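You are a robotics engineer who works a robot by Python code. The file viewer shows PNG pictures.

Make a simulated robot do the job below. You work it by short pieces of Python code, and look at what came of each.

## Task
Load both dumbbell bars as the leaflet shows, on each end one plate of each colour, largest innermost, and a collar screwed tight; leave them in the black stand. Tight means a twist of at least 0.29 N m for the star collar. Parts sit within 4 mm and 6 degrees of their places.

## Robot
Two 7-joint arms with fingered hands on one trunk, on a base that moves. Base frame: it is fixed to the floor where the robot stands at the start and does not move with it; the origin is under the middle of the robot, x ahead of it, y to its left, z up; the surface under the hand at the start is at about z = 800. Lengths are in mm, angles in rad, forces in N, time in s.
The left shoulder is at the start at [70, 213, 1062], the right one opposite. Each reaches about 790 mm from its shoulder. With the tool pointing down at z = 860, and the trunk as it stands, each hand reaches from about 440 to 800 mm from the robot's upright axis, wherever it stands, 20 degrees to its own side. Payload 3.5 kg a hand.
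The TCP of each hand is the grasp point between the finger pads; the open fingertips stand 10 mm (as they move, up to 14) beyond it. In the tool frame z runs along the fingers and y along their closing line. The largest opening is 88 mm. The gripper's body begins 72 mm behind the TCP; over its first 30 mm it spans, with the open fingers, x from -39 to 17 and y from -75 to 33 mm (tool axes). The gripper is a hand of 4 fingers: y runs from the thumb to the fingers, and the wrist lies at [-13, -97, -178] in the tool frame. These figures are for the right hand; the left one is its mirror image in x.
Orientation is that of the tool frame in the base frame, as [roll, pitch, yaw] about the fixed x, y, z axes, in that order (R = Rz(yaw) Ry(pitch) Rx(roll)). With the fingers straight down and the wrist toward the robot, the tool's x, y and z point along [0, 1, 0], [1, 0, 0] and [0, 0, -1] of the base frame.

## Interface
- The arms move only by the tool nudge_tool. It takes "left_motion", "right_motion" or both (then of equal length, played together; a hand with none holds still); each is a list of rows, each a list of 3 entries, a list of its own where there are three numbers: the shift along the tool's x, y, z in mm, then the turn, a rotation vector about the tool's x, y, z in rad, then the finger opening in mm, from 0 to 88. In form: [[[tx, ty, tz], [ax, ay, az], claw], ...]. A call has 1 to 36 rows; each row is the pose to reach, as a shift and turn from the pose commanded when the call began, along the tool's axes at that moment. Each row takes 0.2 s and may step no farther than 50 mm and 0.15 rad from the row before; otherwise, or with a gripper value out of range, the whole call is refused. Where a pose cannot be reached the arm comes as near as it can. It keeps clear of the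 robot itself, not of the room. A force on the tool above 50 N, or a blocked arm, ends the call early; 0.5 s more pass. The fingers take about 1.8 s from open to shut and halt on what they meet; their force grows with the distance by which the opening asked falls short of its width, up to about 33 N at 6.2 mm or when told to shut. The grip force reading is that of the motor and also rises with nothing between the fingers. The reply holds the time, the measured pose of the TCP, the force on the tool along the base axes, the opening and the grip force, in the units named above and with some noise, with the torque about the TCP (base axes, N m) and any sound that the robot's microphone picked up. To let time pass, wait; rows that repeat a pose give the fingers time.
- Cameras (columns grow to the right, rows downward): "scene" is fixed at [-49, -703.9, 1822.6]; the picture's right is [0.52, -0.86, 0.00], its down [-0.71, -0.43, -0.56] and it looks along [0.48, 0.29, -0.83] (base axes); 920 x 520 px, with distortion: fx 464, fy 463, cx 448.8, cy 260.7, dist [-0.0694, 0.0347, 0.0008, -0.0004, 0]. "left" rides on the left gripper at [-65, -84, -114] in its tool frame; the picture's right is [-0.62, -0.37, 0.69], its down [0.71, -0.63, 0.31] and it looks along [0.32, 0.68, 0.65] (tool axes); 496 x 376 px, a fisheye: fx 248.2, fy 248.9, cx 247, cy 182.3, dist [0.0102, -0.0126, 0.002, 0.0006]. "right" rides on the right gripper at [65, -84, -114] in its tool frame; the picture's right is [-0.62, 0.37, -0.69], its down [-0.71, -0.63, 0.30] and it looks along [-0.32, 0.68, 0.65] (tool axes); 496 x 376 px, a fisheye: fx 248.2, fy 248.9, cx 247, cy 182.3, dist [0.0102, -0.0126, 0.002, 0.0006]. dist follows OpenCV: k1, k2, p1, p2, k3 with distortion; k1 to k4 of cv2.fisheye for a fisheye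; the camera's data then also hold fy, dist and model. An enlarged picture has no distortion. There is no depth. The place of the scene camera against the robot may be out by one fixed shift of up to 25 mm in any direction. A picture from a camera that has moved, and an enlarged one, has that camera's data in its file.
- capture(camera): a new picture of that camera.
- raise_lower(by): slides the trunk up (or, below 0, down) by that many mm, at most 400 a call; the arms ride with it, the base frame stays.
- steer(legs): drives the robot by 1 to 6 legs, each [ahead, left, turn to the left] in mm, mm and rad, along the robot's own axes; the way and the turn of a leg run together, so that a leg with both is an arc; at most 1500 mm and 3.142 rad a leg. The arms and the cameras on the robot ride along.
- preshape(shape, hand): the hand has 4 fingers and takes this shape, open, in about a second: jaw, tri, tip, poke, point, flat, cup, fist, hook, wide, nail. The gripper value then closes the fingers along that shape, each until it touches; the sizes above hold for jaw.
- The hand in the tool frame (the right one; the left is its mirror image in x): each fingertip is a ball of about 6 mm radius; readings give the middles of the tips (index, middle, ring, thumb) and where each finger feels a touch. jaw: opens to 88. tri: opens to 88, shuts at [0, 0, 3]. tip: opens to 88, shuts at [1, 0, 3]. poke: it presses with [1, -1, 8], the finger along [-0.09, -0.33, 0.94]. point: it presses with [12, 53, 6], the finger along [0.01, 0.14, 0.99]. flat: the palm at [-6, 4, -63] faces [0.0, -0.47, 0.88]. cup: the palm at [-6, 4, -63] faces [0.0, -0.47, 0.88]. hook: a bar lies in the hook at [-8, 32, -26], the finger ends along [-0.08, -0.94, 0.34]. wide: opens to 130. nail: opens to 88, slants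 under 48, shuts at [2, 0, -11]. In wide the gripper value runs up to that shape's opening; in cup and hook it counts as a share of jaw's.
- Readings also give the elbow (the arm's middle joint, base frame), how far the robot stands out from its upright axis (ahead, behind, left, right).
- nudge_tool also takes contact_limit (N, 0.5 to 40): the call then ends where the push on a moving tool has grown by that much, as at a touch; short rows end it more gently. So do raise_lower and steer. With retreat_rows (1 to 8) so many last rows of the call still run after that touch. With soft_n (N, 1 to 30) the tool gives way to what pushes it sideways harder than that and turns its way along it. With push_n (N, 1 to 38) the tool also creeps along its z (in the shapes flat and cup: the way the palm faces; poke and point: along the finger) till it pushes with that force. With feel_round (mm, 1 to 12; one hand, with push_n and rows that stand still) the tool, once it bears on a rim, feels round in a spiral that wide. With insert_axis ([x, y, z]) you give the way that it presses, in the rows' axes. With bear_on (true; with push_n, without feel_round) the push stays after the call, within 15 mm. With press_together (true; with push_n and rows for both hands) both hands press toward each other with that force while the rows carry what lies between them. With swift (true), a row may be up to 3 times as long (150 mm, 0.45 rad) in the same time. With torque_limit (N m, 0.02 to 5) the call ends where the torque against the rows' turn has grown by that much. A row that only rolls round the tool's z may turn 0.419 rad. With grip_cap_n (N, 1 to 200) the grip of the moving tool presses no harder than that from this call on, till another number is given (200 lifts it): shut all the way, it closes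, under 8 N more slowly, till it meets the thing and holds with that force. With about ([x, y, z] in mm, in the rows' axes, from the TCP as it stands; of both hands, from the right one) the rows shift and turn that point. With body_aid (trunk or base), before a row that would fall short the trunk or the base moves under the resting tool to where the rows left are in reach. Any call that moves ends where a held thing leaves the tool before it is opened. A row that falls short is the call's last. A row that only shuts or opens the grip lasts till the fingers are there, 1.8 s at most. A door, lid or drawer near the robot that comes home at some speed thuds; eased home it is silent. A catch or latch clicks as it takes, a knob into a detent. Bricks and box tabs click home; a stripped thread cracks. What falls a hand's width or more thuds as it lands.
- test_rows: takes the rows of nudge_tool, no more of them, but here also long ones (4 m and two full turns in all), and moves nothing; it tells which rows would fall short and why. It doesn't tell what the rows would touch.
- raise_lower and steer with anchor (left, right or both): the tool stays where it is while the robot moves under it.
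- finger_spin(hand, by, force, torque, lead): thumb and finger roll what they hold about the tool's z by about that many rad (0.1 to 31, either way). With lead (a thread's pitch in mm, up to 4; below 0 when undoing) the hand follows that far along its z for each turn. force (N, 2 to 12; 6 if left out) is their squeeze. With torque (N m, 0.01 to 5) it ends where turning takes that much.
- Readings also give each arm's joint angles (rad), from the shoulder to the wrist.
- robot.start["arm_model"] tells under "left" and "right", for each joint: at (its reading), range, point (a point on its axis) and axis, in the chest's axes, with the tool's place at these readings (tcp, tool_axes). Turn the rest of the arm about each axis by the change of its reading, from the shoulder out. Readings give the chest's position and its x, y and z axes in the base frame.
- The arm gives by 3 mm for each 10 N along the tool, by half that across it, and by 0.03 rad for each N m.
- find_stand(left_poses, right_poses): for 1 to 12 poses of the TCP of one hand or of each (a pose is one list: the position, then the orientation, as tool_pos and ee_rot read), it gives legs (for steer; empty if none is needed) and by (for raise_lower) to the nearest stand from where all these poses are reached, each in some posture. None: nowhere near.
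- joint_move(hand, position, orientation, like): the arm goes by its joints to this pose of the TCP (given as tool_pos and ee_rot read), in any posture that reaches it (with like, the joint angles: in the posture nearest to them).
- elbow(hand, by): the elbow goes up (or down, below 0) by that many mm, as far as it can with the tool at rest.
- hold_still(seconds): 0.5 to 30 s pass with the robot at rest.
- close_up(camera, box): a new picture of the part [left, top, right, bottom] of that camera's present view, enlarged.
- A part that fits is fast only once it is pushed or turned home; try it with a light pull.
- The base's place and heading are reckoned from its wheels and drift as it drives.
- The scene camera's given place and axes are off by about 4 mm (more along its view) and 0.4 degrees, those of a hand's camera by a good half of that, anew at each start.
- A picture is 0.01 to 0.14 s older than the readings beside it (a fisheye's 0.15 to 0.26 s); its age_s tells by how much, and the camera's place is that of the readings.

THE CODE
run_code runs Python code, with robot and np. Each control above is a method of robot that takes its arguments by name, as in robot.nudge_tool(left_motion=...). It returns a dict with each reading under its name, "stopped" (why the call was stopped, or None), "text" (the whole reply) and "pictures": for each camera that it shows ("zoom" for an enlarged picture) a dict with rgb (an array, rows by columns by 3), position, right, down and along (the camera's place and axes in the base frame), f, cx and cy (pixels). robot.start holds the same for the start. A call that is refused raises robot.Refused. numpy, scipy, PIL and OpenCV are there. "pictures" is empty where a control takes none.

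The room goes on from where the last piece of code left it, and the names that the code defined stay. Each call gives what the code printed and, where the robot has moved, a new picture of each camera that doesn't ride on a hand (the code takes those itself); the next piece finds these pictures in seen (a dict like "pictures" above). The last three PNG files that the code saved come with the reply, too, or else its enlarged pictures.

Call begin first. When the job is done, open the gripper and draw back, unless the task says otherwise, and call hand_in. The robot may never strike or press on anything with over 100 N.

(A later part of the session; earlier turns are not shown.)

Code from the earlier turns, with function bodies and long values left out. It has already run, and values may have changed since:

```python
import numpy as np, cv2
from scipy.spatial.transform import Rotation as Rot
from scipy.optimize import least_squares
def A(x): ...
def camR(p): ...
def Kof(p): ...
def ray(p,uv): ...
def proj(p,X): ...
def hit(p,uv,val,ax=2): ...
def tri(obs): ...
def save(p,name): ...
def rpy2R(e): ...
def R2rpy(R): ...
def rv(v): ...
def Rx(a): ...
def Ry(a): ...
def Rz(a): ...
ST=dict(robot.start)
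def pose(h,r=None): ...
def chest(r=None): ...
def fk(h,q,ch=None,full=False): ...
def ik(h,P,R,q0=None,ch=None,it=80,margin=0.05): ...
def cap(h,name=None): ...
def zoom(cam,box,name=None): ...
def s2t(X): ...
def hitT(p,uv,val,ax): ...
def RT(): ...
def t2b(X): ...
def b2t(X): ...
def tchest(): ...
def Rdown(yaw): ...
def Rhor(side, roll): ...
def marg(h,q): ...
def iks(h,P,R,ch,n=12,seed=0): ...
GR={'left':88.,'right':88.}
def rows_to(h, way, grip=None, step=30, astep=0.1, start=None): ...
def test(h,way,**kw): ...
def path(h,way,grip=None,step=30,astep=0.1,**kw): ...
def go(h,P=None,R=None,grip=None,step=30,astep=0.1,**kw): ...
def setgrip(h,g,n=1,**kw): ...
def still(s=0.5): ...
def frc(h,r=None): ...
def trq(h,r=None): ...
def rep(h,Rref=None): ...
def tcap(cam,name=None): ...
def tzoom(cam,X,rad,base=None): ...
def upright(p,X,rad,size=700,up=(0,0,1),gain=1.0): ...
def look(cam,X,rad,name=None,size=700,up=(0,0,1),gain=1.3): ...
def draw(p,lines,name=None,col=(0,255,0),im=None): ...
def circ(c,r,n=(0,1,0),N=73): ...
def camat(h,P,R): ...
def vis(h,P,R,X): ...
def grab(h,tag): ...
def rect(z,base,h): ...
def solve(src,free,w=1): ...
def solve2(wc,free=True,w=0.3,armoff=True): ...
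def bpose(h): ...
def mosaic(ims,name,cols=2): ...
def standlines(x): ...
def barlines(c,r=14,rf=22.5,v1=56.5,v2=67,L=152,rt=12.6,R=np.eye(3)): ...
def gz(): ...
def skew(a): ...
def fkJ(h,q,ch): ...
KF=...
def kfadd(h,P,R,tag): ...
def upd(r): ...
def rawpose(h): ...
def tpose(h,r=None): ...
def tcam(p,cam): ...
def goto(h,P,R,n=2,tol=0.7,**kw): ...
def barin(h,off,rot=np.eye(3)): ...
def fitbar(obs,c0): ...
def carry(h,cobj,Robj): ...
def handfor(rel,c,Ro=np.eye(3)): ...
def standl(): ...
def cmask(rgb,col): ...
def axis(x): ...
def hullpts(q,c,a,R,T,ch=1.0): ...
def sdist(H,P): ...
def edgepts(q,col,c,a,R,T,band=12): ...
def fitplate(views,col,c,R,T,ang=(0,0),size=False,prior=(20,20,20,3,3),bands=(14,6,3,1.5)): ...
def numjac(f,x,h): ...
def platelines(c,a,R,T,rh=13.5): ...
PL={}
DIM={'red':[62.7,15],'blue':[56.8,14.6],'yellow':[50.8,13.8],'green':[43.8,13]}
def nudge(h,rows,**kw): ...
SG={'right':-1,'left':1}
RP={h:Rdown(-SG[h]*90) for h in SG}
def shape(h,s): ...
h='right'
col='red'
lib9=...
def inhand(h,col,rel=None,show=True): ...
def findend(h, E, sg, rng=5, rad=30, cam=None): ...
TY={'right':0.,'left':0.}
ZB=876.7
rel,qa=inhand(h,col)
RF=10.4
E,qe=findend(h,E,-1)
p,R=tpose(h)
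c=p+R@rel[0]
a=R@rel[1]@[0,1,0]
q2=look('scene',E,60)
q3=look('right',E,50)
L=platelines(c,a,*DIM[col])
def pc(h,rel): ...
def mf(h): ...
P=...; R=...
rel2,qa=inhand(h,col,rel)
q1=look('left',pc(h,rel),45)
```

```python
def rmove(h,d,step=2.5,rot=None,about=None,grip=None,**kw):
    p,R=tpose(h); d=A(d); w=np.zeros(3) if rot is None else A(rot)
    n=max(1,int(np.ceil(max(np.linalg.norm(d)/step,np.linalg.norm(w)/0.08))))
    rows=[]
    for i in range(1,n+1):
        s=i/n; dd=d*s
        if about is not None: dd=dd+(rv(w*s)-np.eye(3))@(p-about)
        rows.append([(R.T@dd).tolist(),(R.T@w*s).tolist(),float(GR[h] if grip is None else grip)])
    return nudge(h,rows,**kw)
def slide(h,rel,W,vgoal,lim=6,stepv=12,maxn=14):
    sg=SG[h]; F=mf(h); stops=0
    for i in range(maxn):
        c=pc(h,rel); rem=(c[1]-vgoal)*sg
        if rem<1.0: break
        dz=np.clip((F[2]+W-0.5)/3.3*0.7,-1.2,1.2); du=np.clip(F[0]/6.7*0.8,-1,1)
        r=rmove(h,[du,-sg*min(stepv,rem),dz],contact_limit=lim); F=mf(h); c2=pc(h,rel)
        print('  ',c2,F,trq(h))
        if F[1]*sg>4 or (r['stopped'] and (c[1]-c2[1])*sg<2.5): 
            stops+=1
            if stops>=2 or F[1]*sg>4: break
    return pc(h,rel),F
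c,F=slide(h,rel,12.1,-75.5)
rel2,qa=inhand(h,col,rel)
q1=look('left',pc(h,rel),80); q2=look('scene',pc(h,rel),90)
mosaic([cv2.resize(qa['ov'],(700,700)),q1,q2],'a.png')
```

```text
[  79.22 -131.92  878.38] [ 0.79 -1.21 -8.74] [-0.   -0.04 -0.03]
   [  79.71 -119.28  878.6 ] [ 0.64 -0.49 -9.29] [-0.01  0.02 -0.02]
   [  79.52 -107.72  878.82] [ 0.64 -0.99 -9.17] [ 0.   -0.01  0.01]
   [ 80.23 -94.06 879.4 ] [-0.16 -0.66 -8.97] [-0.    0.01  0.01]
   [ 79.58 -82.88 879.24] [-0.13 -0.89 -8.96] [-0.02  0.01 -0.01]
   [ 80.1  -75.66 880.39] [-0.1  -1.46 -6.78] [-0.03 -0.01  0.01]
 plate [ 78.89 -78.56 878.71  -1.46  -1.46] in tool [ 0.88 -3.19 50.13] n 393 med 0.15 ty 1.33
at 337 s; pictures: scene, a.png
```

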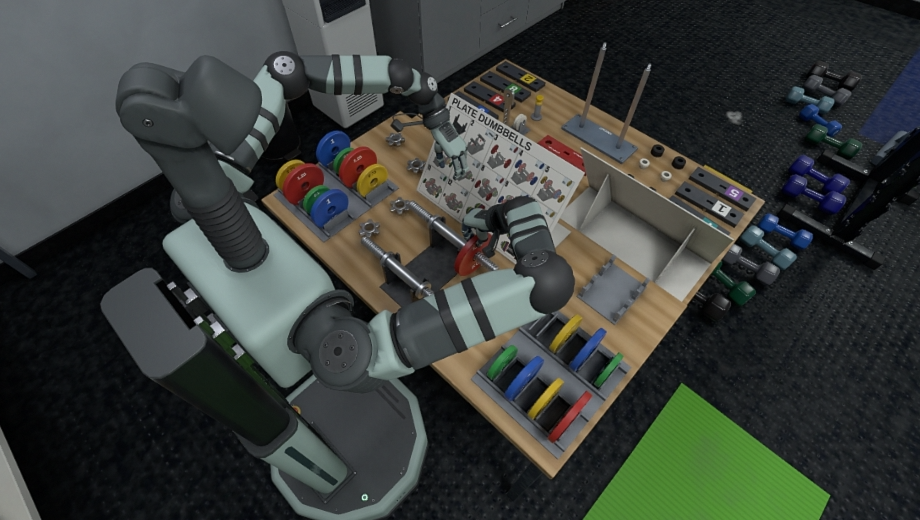

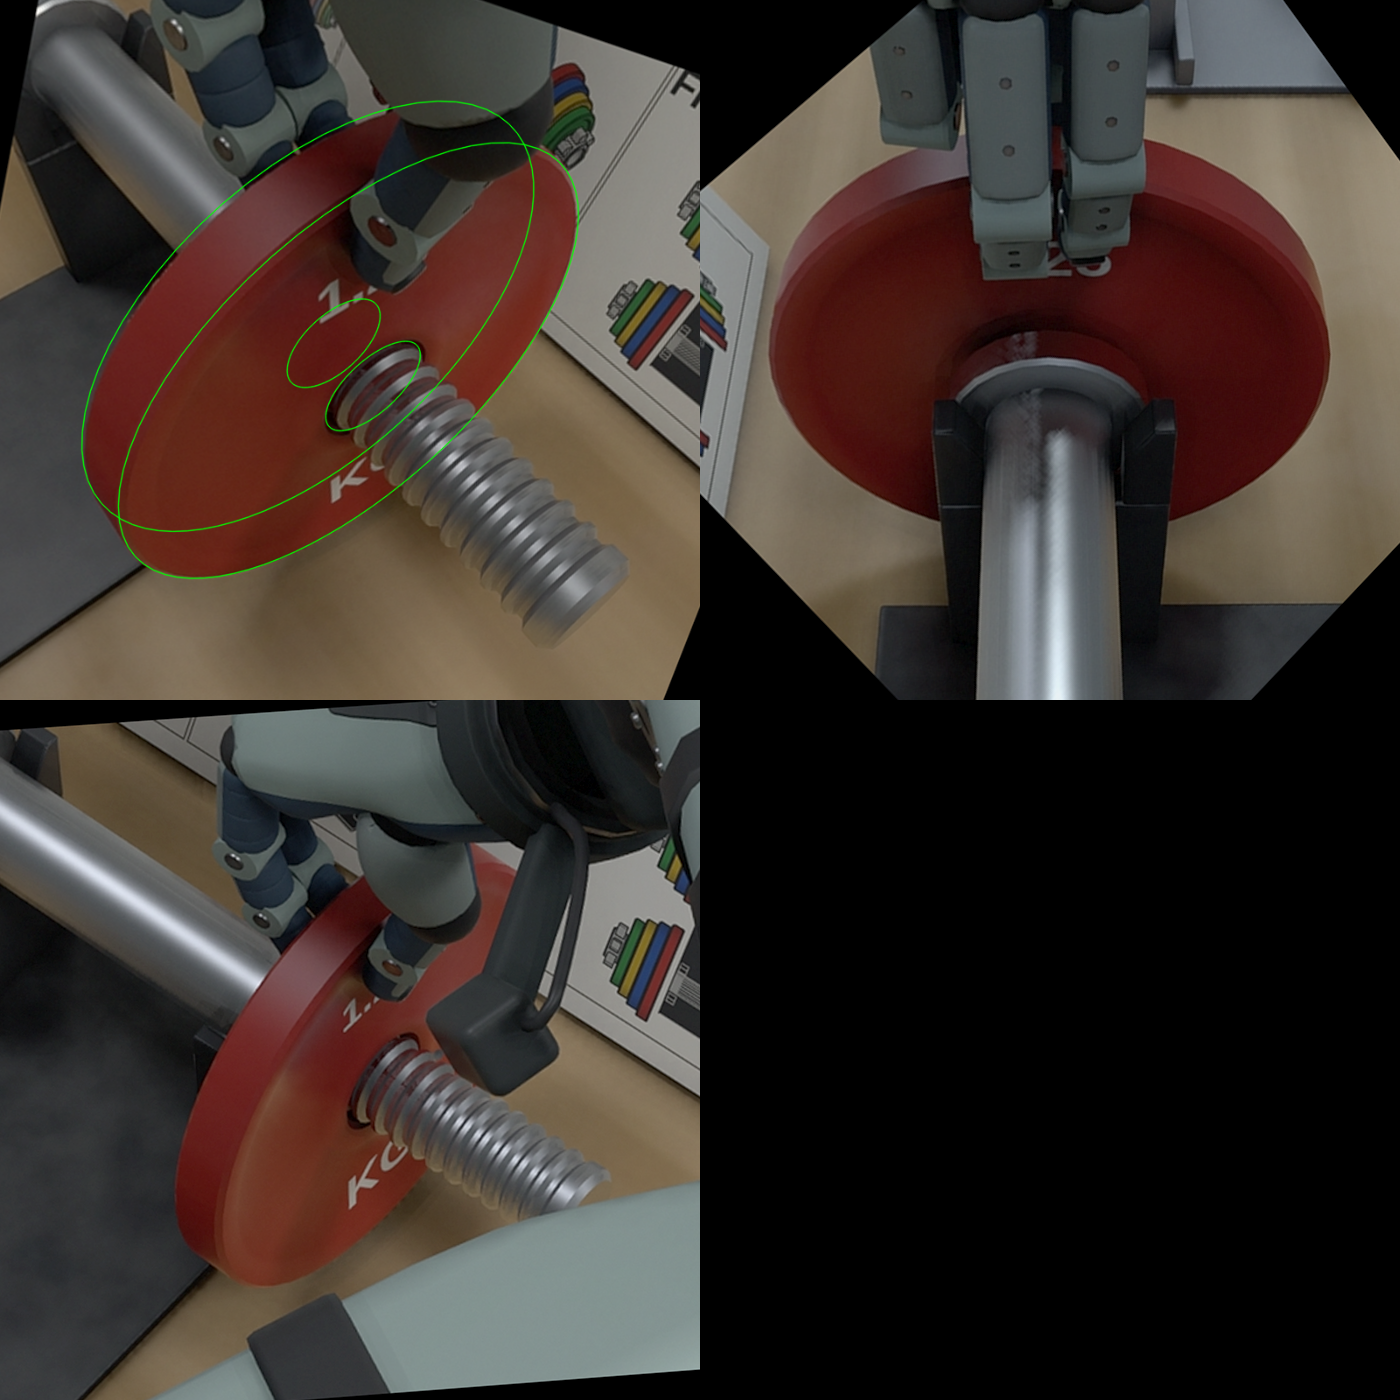

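```python
r=rmove(h,[0,4,-0.5],step=1,contact_limit=4); print(pc(h,rel),mf(h))
setgrip(h,22); setgrip(h,32); print(mf(h)); rmove(h,[0,0,45],step=10)
go('left',[60,260,1010],RP['left'])
go('right',[78,-215,985],RP['right']); still()
q=look('right',[79,-90,ZB],90)
x,n,e=fitplate([q],'red',A([79,-76,ZB]),*DIM['red'],prior=(1,5,0.1,2,2),bands=(6,3,1.2)); print(x,n,e)
draw(q,platelines(x[:3],axis(x[3:5]),*DIM['red']),'a.png')
def pick(h,row,col,depth=17,op=38):
    x=PL[h,row,col]; top=x[2]+x[5]; P=A([x[0],x[1],top-depth]); p,R=tpose(h)
    w=[([p[0],p[1],max(p[2],985)],RP[h]),([P[0],P[1],985],RP[h]),(P+[0,0,38],RP[h])]
    t=test(h,w+[(P,RP[h])])['text']; assert t.startswith('every'),t
    path(h,w,grip=op); goto(h,P+[0,0,38],RP[h],n=1)
    r=go(h,P-[0,0,1],RP[h],step=8,contact_limit=6); assert not r['stopped']
    setgrip(h,0); print(' grip',tpose(h)[0],ST[h+'_finger_gap'],ST[h+'_touch'])
    assert 3<ST[h+'_finger_gap']<16
    rmove(h,[0,0,45],step=8); F=mf(h); print(' lifted',F); return -F[2]
W=pick('left','far','red'); look('left',tpose('left')[0]-[0,0,45],100,'b.png')
```

```text
[ 80.56 -72.31 880.59] [-0.26 -1.66 -6.74]
[0.03 0.18 0.22]
[ 78.96 -75.74 876.7   -0.57  -0.95  62.7   15.  ] 302 0.19929799523203612
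 grip [ 73.06 371.27 915.93] 10.6 [[-6.8, 10.5, 3.3], [9.8, 9.5, 3.2], None, [0.3, -7.2, 2.0]]
 lifted [ -0.09  -0.01 -12.56]
at 358 s; pictures: scene, a.png, b.png
```

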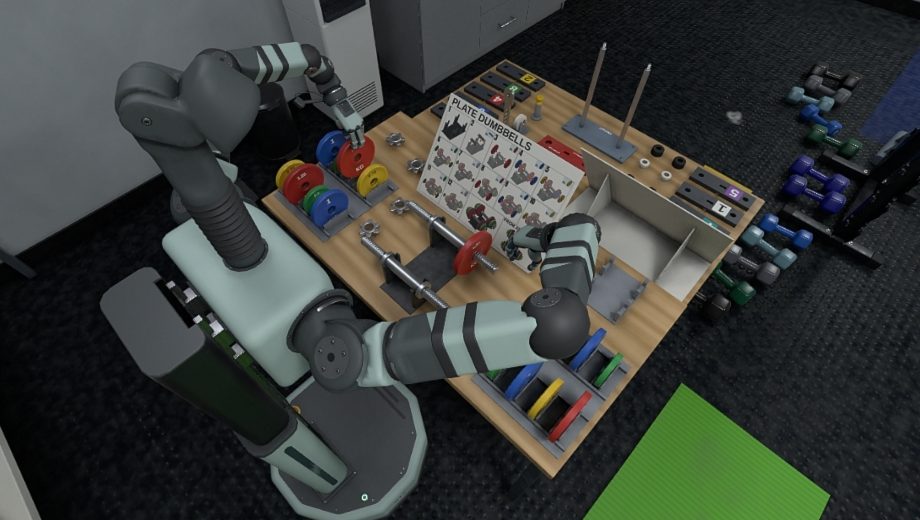

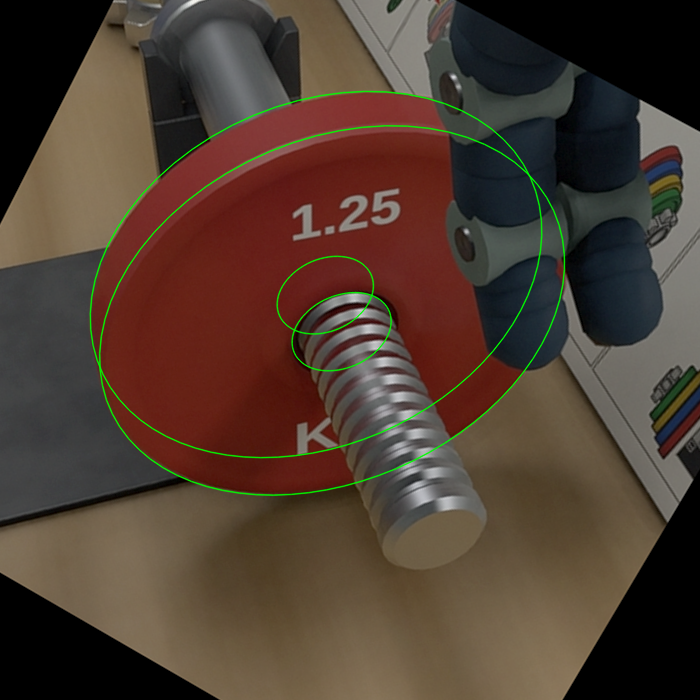

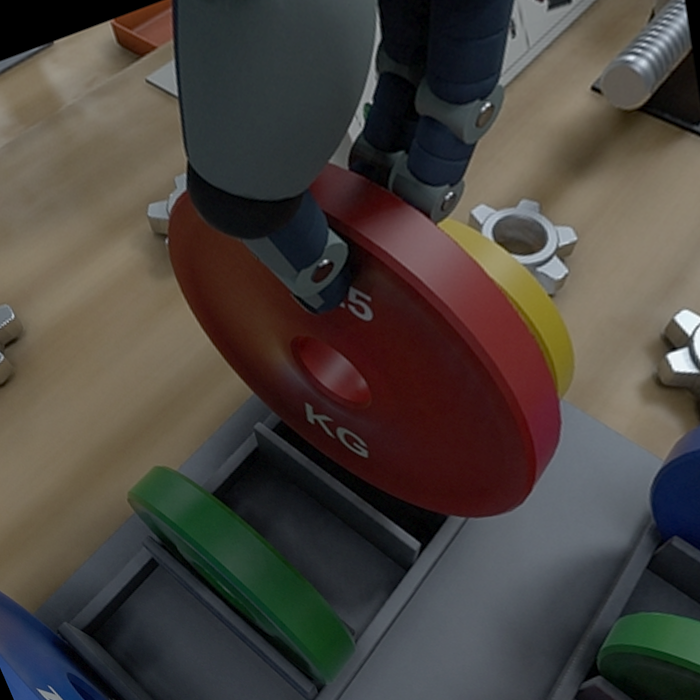

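```python
h='left'; col='red'
path(h,[([74,371,1040],RP[h]),([78,255,1040],RP[h]),([78,250,950],RP[h])],step=22); still()
rel,qa=inhand(h,col)
E,qe=findend(h,[80,152.5,ZB],1)
qc=look(h,[40,215,812],110,size=800)
save(qa['ov'],'a.png'); mosaic([qe['ov'],qe],'b.png'); draw(qc,[circ([91,215,818],33,(0,0,1)),circ([-24,214,818],33,(0,0,1))],'c.png')
```

```text
plate [ 79.24 246.66 896.07  -2.84   1.78] in tool [-0.9   0.05 53.18] n 345 med 0.15 ty 1.72
 end [ 81.   157.15 876.7 ] score 4.7
at 362 s; pictures: scene, a.png, b.png, c.png
```

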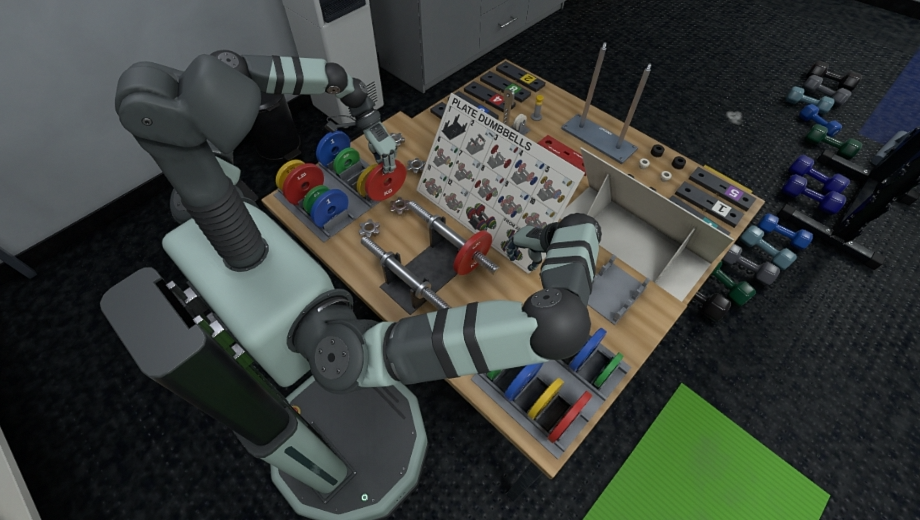

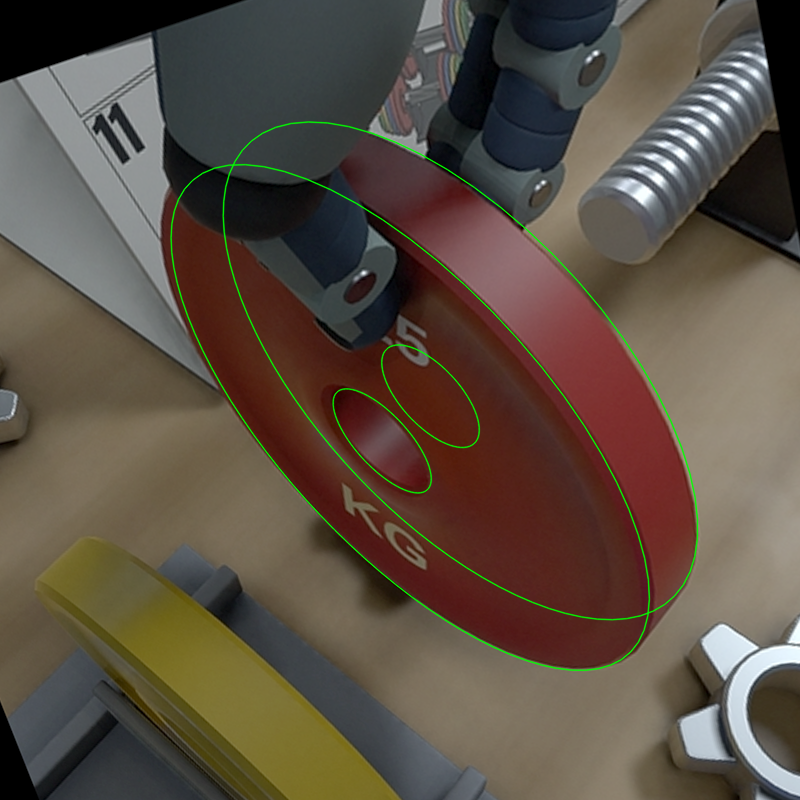

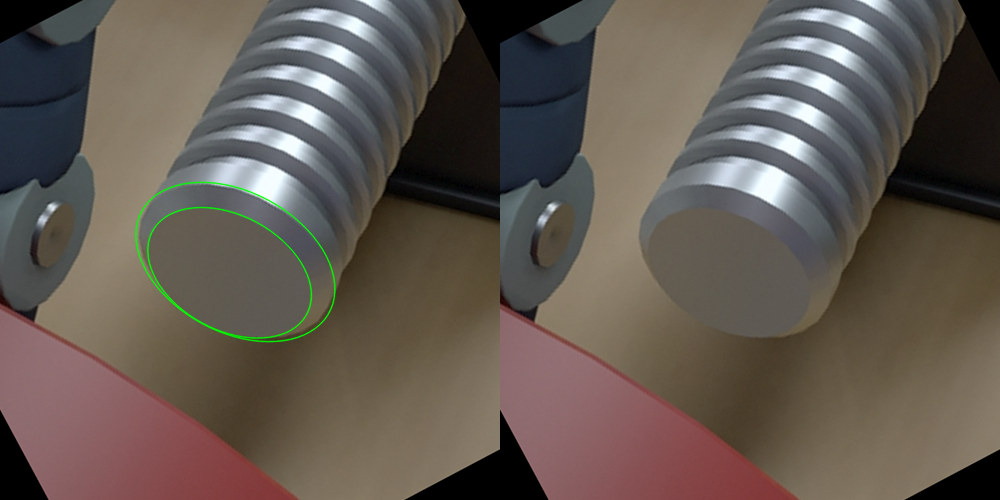

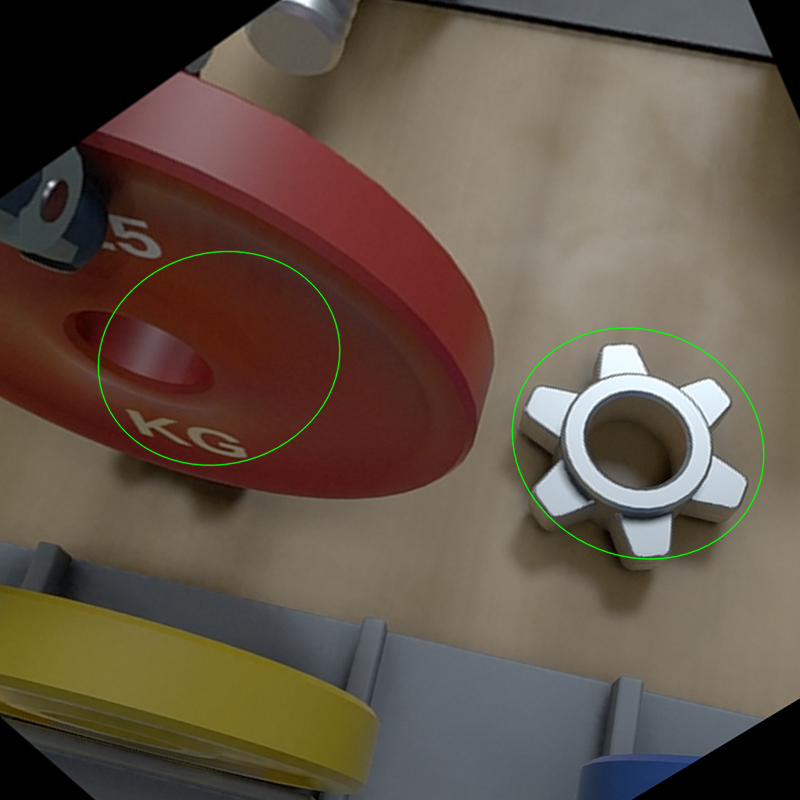

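```python
lib10=r'''
from scipy.ndimage import map_coordinates, gaussian_filter1d
def pness(rgb,col):
    f=cv2.GaussianBlur(rgb.astype(np.float32),(0,0),1.0); R,G,B=f[...,0],f[...,1],f[...,2]; s=R+G+B+25
    return {'red':(R-G)/s,'blue':(B-R)/s,'yellow':(G-B)/s,'green':(G-R)/s}[col]
PMIN={'red':0.13,'blue':0.2,'yellow':0.17,'green':0.1}
def edgepts(q,col,c,a,R,T,band=12):
    key='pn_'+col
    if key not in q: q[key]=pness(q['rgb'],col); q['valid']=cv2.erode((q['rgb'].max(2)>0).astype(np.uint8),np.ones((9,9),np.uint8),borderValue=0)
    sc=np.linalg.norm(q['position']-c)/q['f']; H=hullpts(q,c,a,R,T); H=np.vstack([H,H[:1]])
    s=np.r_[0,np.cumsum(np.linalg.norm(np.diff(H,axis=0),axis=1))]; t=np.linspace(0,s[-1],300,endpoint=False)
    P=np.c_[np.interp(t,s,H[:,0]),np.interp(t,s,H[:,1])]; D=np.roll(P,-1,0)-np.roll(P,1,0); N=np.c_[D[:,1],-D[:,0]]; N/=np.linalg.norm(N,axis=1)[:,None]
    N*=np.sign(((P-P.mean(0))*N).sum(1))[:,None]
    b=band/sc; o=np.arange(-b-5,b+5.01,0.5); X=P[:,None]+o[None,:,None]*N[:,None]
    pr=map_coordinates(q[key],[X[...,1],X[...,0]],order=1); va=map_coordinates(q['valid'],[X[...,1],X[...,0]],order=0)
    g=-gaussian_filter1d(pr,2,axis=1,order=1); g[:,:9]=0; g[:,-9:]=0; i=g.argmax(1); k=np.arange(len(P))
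    ii=np.clip(i-8,0,len(o)-1); io=np.clip(i+8,0,len(o)-1)
    ok=(va[k,i]>0)&(pr[k,ii]>PMIN[col])&(pr[k,ii]-pr[k,io]>0.055)&(i>9)&(i<len(o)-10)
    return X[k,i][ok]-0.4*N[ok],sc
'''
open('lib10.py','w').write(lib10); exec(lib10)
rel,qa=inhand(h,col); x=qa['x']
P_,sc=edgepts(qa,col,x[:3],axis(x[3:5]),*DIM[col],1.5); im=qa['ov'].copy()
for p_ in P_: cv2.circle(im,tuple(np.round(p_).astype(int)),2,(255,255,0),-1)
save(im,'a.png'); print(ST['left_touch'],ST['left_fingertips'])
for hh in KF:
    L=KF[hh]['log']; e=np.array([l[2][:3]-l[3][:3]@KF[hh]['x'] for l in L]); Fz=np.array([l[4][2] for l in L])
    print(hh,len(L),'free',e[abs(Fz)<3].mean(0),e[abs(Fz)<3].std(0),'loaded',e[Fz<-8].mean(0),e[Fz<-8].std(0))
```

```text
plate [ 78.89 248.95 900.47  -2.74   0.82] in tool [-1.24 -2.23 48.79] n 228 med 0.11 ty -1.46
[[-7.4, 8.3, 3.2], [3.1, 8.3, 3.0], None, [0.0, -6.6, 2.0]] [[-7.2, 11.2, 3.2], [3.6, 11.7, 3.4], [21.2, -4.1, -55.1], [0.8, -11.0, 2.4]]
left 140 free [0.02 0.01 0.01] [0.91 0.81 0.91] loaded [-0.53 -0.51 -0.31] [0.63 1.23 1.04]
right 191 free [-0.    0.15 -0.08] [0.88 0.83 0.94] loaded [ 0.04 -0.18  0.25] [0.9  0.75 0.86]
at 362 s; pictures: a.png
```

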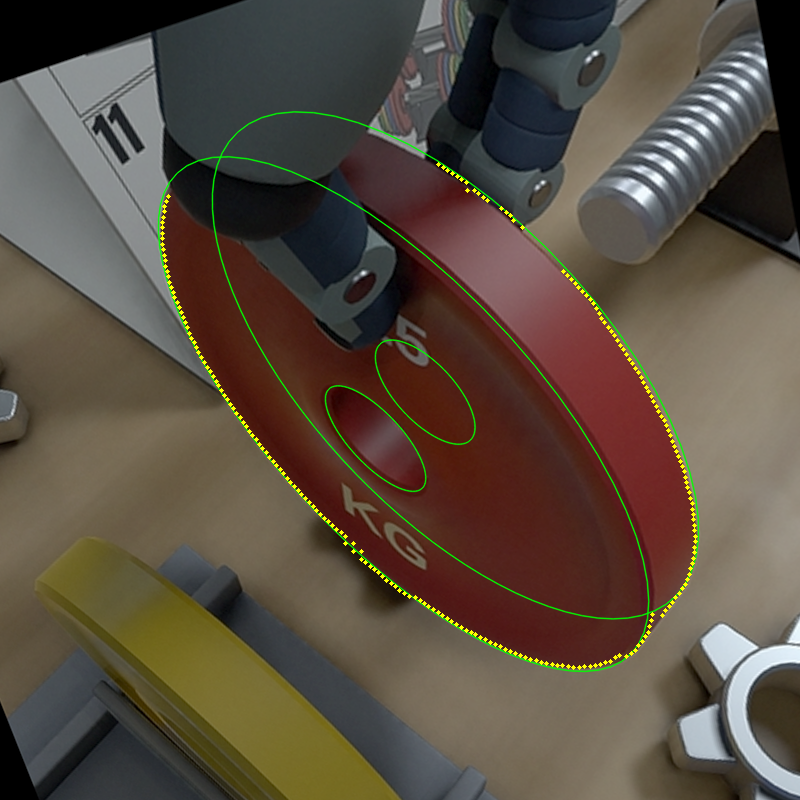

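```python
go('right',[150,-70,1015],RP['right'])
Eg=A([80.3,155.5,877.5])
P,R=handfor(rel,Eg+[0,7.5+5,22]); go(h,P,R,step=15)
P,R=handfor(rel,Eg+[0,7.5+5,0]); r=goto(h,P,R,step=6,tol=0.6,contact_limit=4); still(); rep(h,R)
rel,qa=inhand(h,col,rel)
p,R=tpose(h); c=p+R@rel[0]; a=R@rel[1]@[0,1,0]; print(c,a)
q1=look('right',Eg,35); q2=look('scene',Eg,60)
L=platelines(c,a,*DIM[col],13.1)
mosaic([draw(q,[circ(Eg-[0,2,0],12.4)],col=(255,255,0),im=draw(q,L)) for q in (q1,q2)]+[q1,q2],'a.png')
```

```text
left p=[ 82.16 166.21 925.84] rerr(deg)=[-0.17  0.08 -0.08] F [ -0.75   0.13 -12.4 ] T [-0.01 -0.02  0.05] gap 7.4 gf 32.9 q [ 1.92  0.76  0.93  1.62  0.55 -0.59 -2.01] elb [-126.  405. 1244.] chz 1181.5
 plate [ 80.35 168.21 876.9    6.38   0.13] in tool [-1.69 -2.72 49.05] n 223 med 0.09 ty -1.91
[ 80.26 168.   876.79] [-0.11  0.99  0.  ]
at 368 s; pictures: scene, a.png
```

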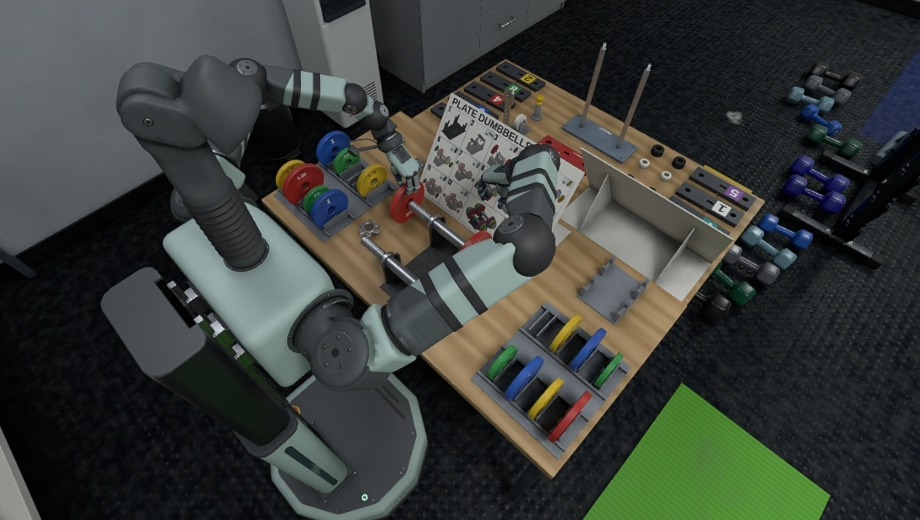

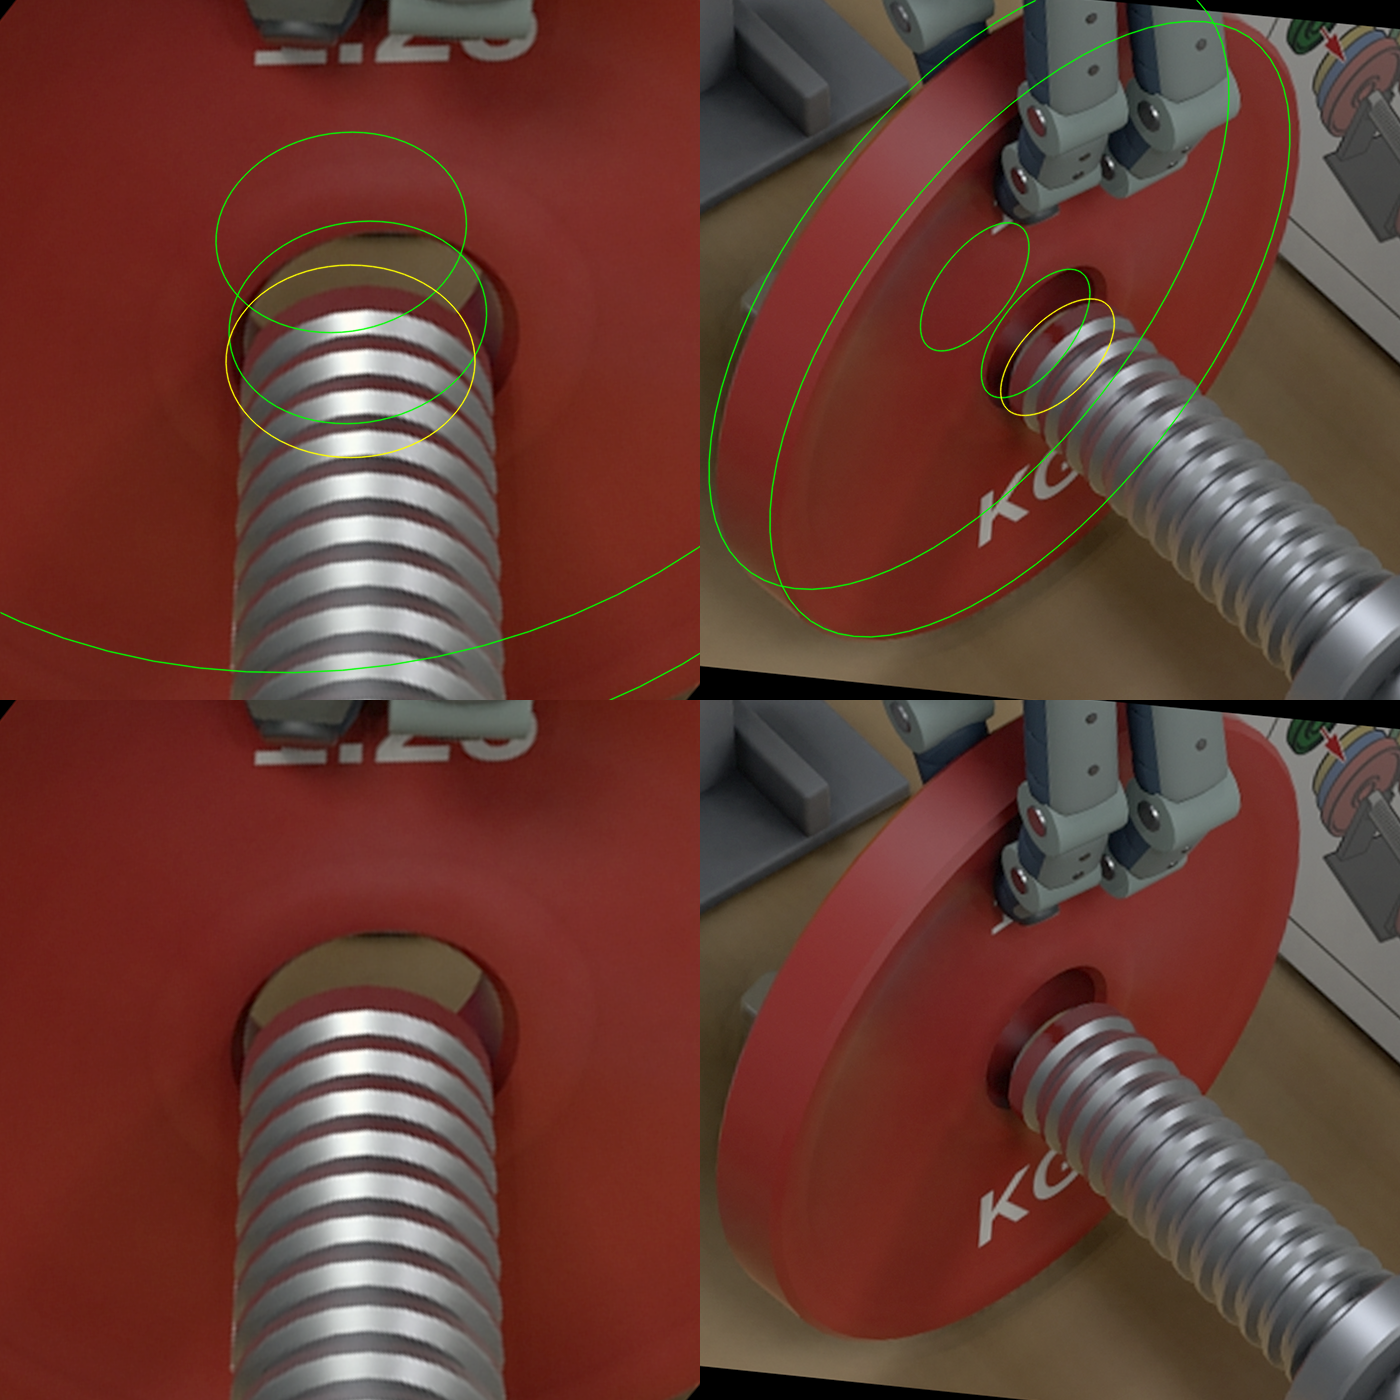

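```python
def align(h,col,rel,target,tol=1.5,n=3):
    for i in range(n):
        P,R=handfor(rel,target); r=go(h,P,R,step=6,astep=0.04); still()
        rel,qa=inhand(h,col,rel); x=qa['x']; e=x[:3]-target
        if max(abs(x[3:5]))<tol and abs(e[0])<1.0 and abs(e[2])<1.0: break
    return rel,qa
rel,qa=align(h,col,rel,Eg+[0.2,7.5+4,0]); x=qa['x']
r=rmove(h,[Eg[0]+0.2-x[0],-12,Eg[2]-x[2]],step=2,contact_limit=4); print(pc(h,rel),mf(h),trq(h))
rel2,qa=inhand(h,col,rel); q1=look('right',Eg,35)
mosaic([cv2.resize(qa['ov'],(700,700)),q1],'a.png'); print(ST['left_fingertips'])
```

```text
plate [ 80.61 167.47 876.5   -0.48   0.21] in tool [-1.5  -2.87 49.31] n 225 med 0.11 ty -1.62
[ 80.55 154.9  877.88] [ -0.03   0.52 -12.01] [0.01 0.02 0.02]
 plate [ 81.13 155.51 878.    -5.     0.86] in tool [-0.86 -3.07 49.1 ] n 228 med 0.08 ty -1.19
[[-7.2, 11.3, 2.7], [6.5, 12.1, 3.4], [21.2, -4.1, -55.1], [0.3, -10.5, 1.8]]
at 372 s; pictures: scene, a.png
```

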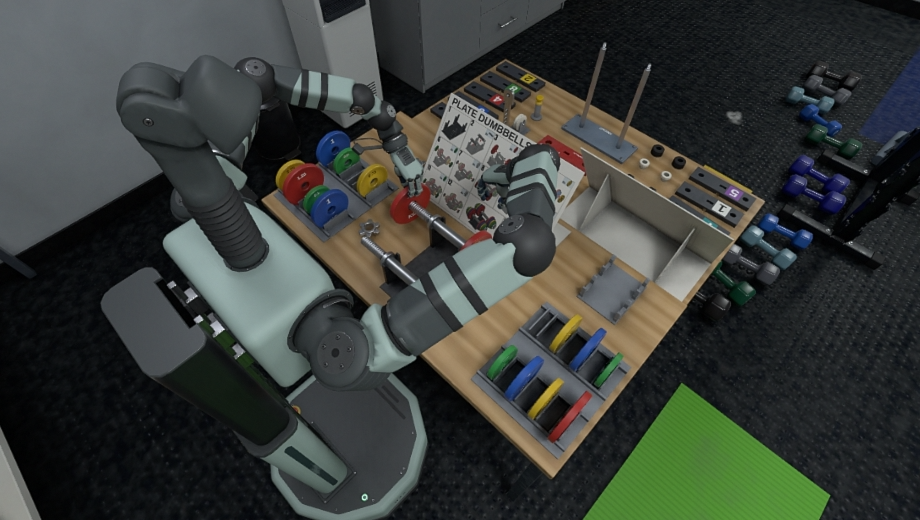

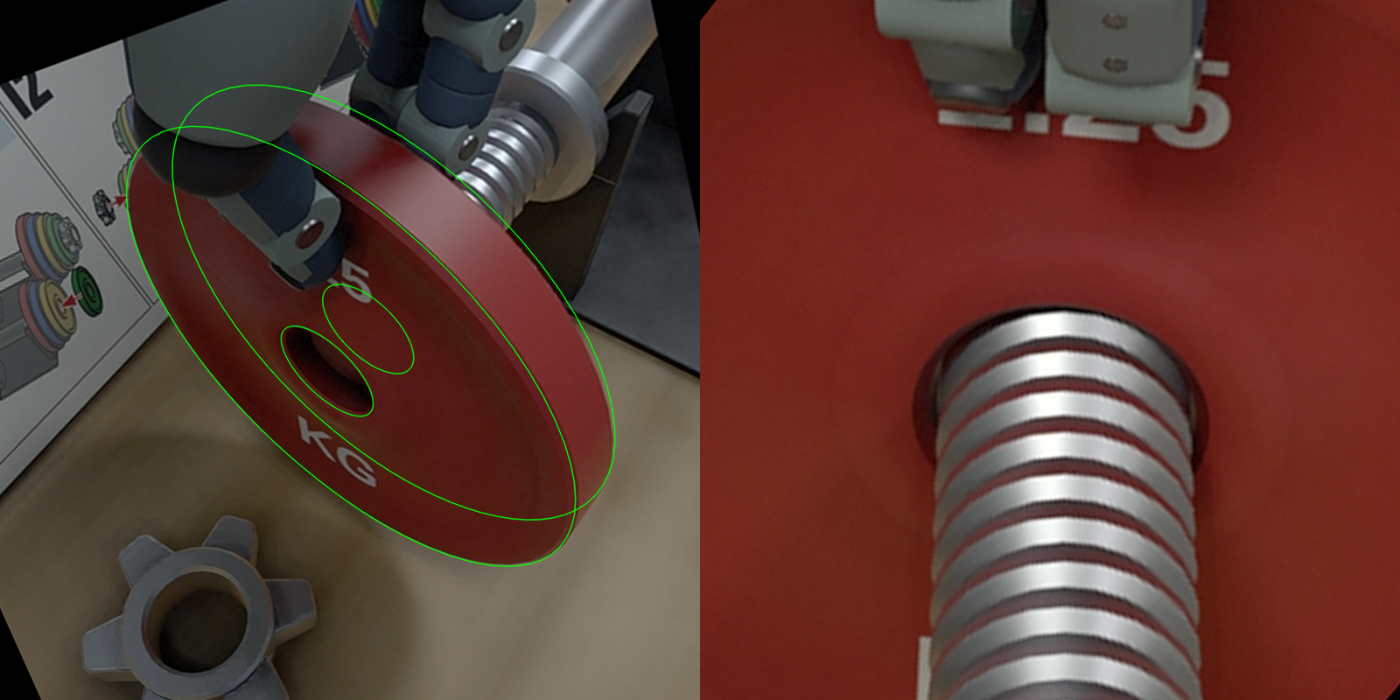

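```python
rel=rel2; p,R=tpose(h); w=Rot.from_matrix(Rz(-1.5)@RP[h]@R.T).as_rotvec(); print(np.degrees(w))
rmove(h,[0,-5,0],rot=[0,0,w[2]],about=pc(h,rel),contact_limit=5); print(pc(h,rel),mf(h))
c,F=slide(h,rel,12.2,75.5)
rel2,qa=inhand(h,col,rel); q1=look('scene',pc(h,rel),80)
mosaic([cv2.resize(qa['ov'],(700,700)),q1],'a.png')
```

```text
[ 1.43 -0.37  1.91]
[ 80.75 151.54 877.52] [  0.67   0.29 -13.8 ]
   [ 80.71 138.51 877.7 ] [  0.13   0.46 -12.66] [-0.01 -0.01  0.04]
   [ 81.29 126.83 877.54] [  0.38  -0.08 -12.34] [-0.01 -0.   -0.02]
   [ 82.67 114.73 877.86] [ -0.16   0.31 -12.48] [-0.    0.01  0.01]
   [ 81.83 102.1  876.85] [ -0.4   -0.25 -11.51] [-0.   -0.03  0.08]
   [ 81.02  89.94 877.67] [-1.17  0.43 -9.19] [ 0.    0.07 -0.02]
   [ 81.45  79.92 877.46] [-0.16  0.58 -9.38] [-0.02 -0.    0.02]
   [ 80.76  77.05 878.14] [ -1.64   2.56 -11.09] [0.05 0.06 0.  ]
   [ 80.16  75.94 877.7 ] [ -0.57   4.24 -11.06] [0.08 0.06 0.  ]
 plate [ 80.06  79.51 875.55  -0.06   4.3 ] in tool [-1.2  -6.52 51.54] n 214 med 0.11 ty -2.06
at 388 s; pictures: scene, a.png
```

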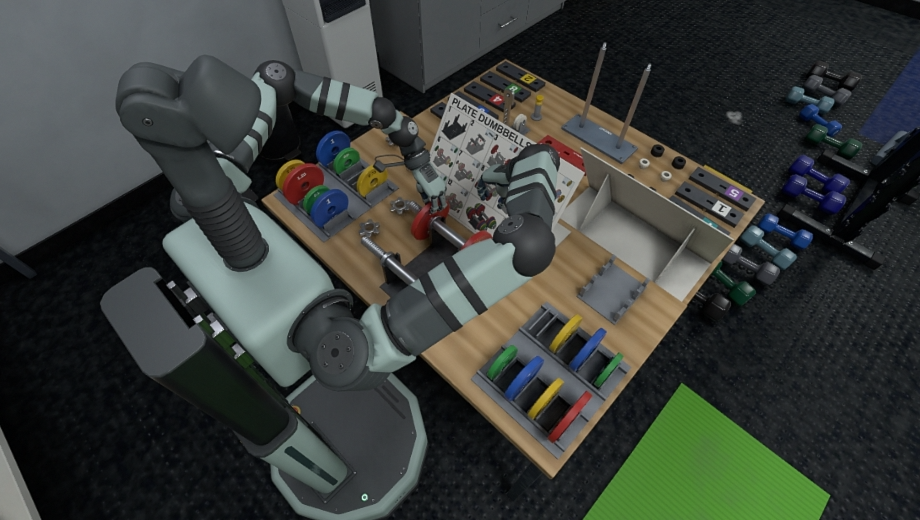

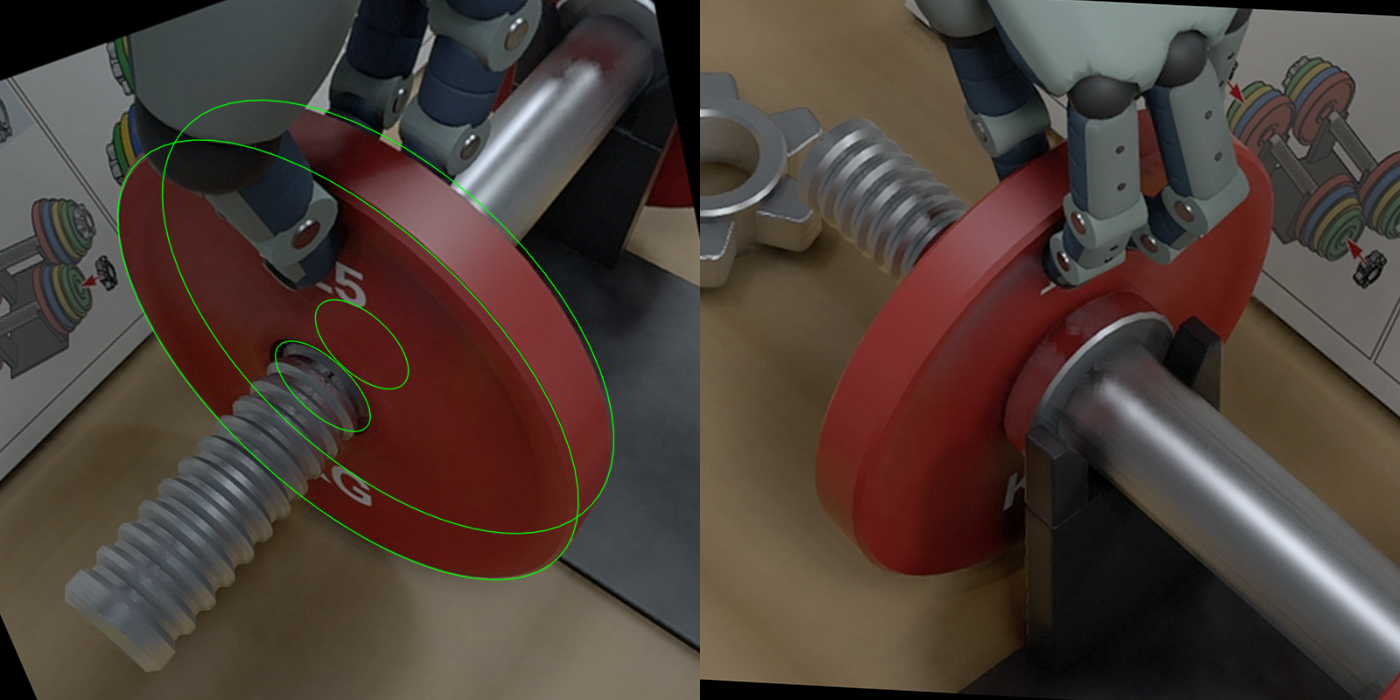

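```python
def release(h,op=30):
    setgrip(h,19); setgrip(h,op); rmove(h,[0,0,45],step=10)
rmove(h,[0,1,-0.5]); release('left'); go('left',[78,215,985],RP['left']); still()
def seen_plate(h,col,c,name=None):
    q=look(h,c,DIM[col][0]+25)
    x,n,e=fitplate([q],col,A(c),*DIM[col],prior=(1.5,8,0.1,2,2),bands=(8,3,1.2)); print(' on bar',col,x[:5],n,round(e,2))
    q['ov']=draw(q,platelines(x[:3],axis(x[3:5]),*DIM[col]),name); return x,q
x,q=seen_plate('left','red',[80,78,ZB],'a.png')
h='right'; col='blue'
go(h,[73,-300,1000],RP[h]); shape(h,'jaw'); setgrip(h,38)
W=pick(h,'far',col)
def tobar(h,u,zt=940):
    sg=SG[h]; p,R=tpose(h)
    w=[([p[0],p[1],1040],RP[h]),([u,sg*252,1040],RP[h]),([u,sg*250,zt],RP[h])]
    path(h,w,step=22); still()
tobar(h,79,935)
rel,qa=inhand(h,col); E,qe=findend(h,[79,-152.5,ZB],-1); print(ST[h+'_fingertips'])
mosaic([cv2.resize(qa['ov'],(500,500)),qe['ov']],'b.png')
```

```text
on bar red [ 80.    79.09 876.7    0.29   0.73] 173 0.16
 grip [  71.88 -429.22  902.46] 7.0 [[4.8, 6.1, 3.1], [-9.1, 6.3, 2.9], [-23.1, 4.8, 1.1], [1.4, -10.5, 1.4]]
 lifted [  0.29   0.23 -10.18]
 plate [  77.78 -254.64  894.77   -4.96   -0.67] in tool [-0.93 -2.99 40.23] n 194 med 0.05 ty 2.37
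 end [  79.3 -152.5  876.7] score 6.8
[[5.2, 8.7, 3.8], [-9.0, 9.3, 3.1], [-23.0, 6.7, 0.0], [0.0, -13.2, 1.8]]
at 416 s; pictures: scene, a.png, b.png
```

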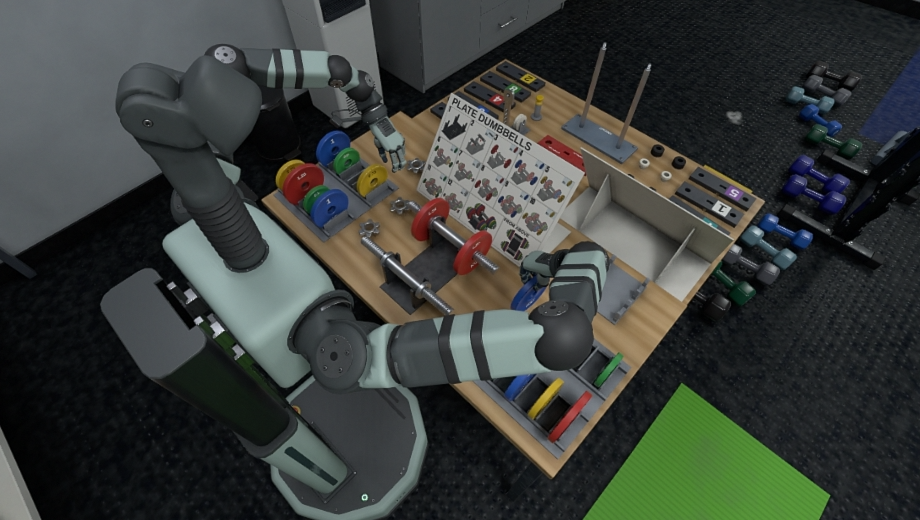

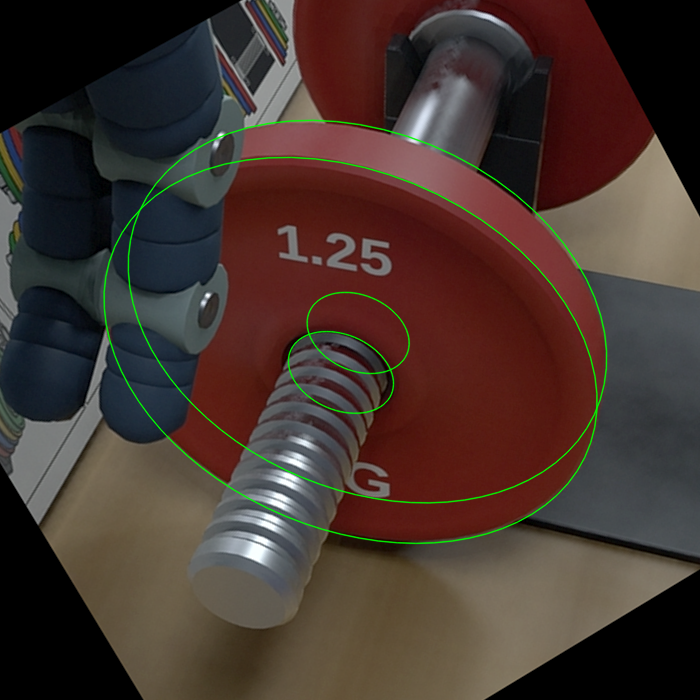

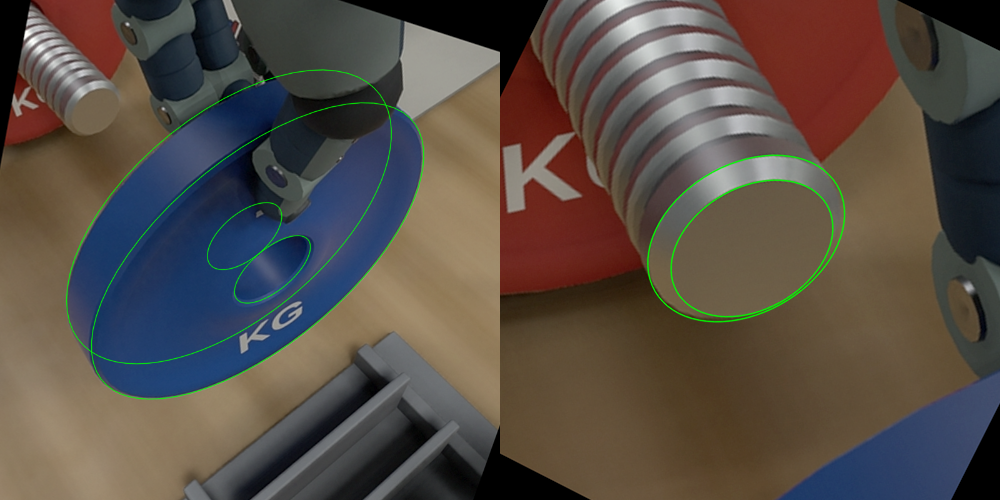

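```python
def setTY(h):
    ft=A(ST[h+'_fingertips']); yc=(ft[0,1]*0.6+ft[1,1]*0.4+ft[3,1])/2
    TY[h]=-yc if h=='right' else yc-1.7
ZI={'right':878.0,'left':877.3}
def start_on(h,col,rel,E,W):
    sg=SG[h]; T_=DIM[col][1]; setTY(h)
    tg=A([E[0]-(0.6 if h=='left' else 0.3),E[1]+sg*(T_/2+3.5),ZI[h]])
    P,R=handfor(rel,tg+[0,0,20 if h=='left' else 5]); go(h,P,R,step=15)
    rel,qa=align(h,col,rel,tg); x=qa['x']
    r=rmove(h,[tg[0]-x[0],-sg*(abs(x[1]-E[1])+2),tg[2]-x[2]],step=2.5,contact_limit=5); F=mf(h); print(' started',pc(h,rel),F,trq(h))
    return rel,qa,F
rel,qa,F=start_on(h,col,rel,E,W)
if abs(F[1])<2.5: c,F=slide(h,rel,W,-118)
rel2,qa=inhand(h,col,rel); q1=look('scene',pc(h,rel)+[0,15,20],80)
mosaic([cv2.resize(qa['ov'],(700,700)),q1],'a.png')
```

```text
plate [  80.2  -162.38  879.24   -0.06   -0.1 ] in tool [-1.09 -2.98 40.15] n 174 med 0.06 ty 2.21
 plate [  79.03 -163.92  878.65    0.42   -0.19] in tool [-1.15 -2.99 40.19] n 175 med 0.06 ty 2.15
STOPPED right stopped in row 6 (right hand): the force on the tool changed by as much as was asked; the commanded pose now l
 started [  79.3  -155.88  877.13] [-0.35 -0.23 -9.03] [0.01 0.08 0.03]
   [  79.73 -143.44  877.71] [ 0.33 -0.44 -7.5 ] [ 0.03 -0.01  0.02]
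   [  80.38 -131.98  878.24] [-0.28  0.24 -9.35] [0.04 0.02 0.  ]
   [  78.96 -120.72  877.77] [-0.94 -2.41 -8.41] [ 0.11  0.02 -0.02]
   [  79.05 -118.18  878.84] [ 0.66 -3.54 -7.86] [ 0.18  0.01 -0.04]
 plate [  78.79 -119.02  879.12   -1.74   -0.29] in tool [-0.59 -3.7  40.11] n 153 med 0.06 ty 2.63
at 431 s; pictures: scene, a.png
```

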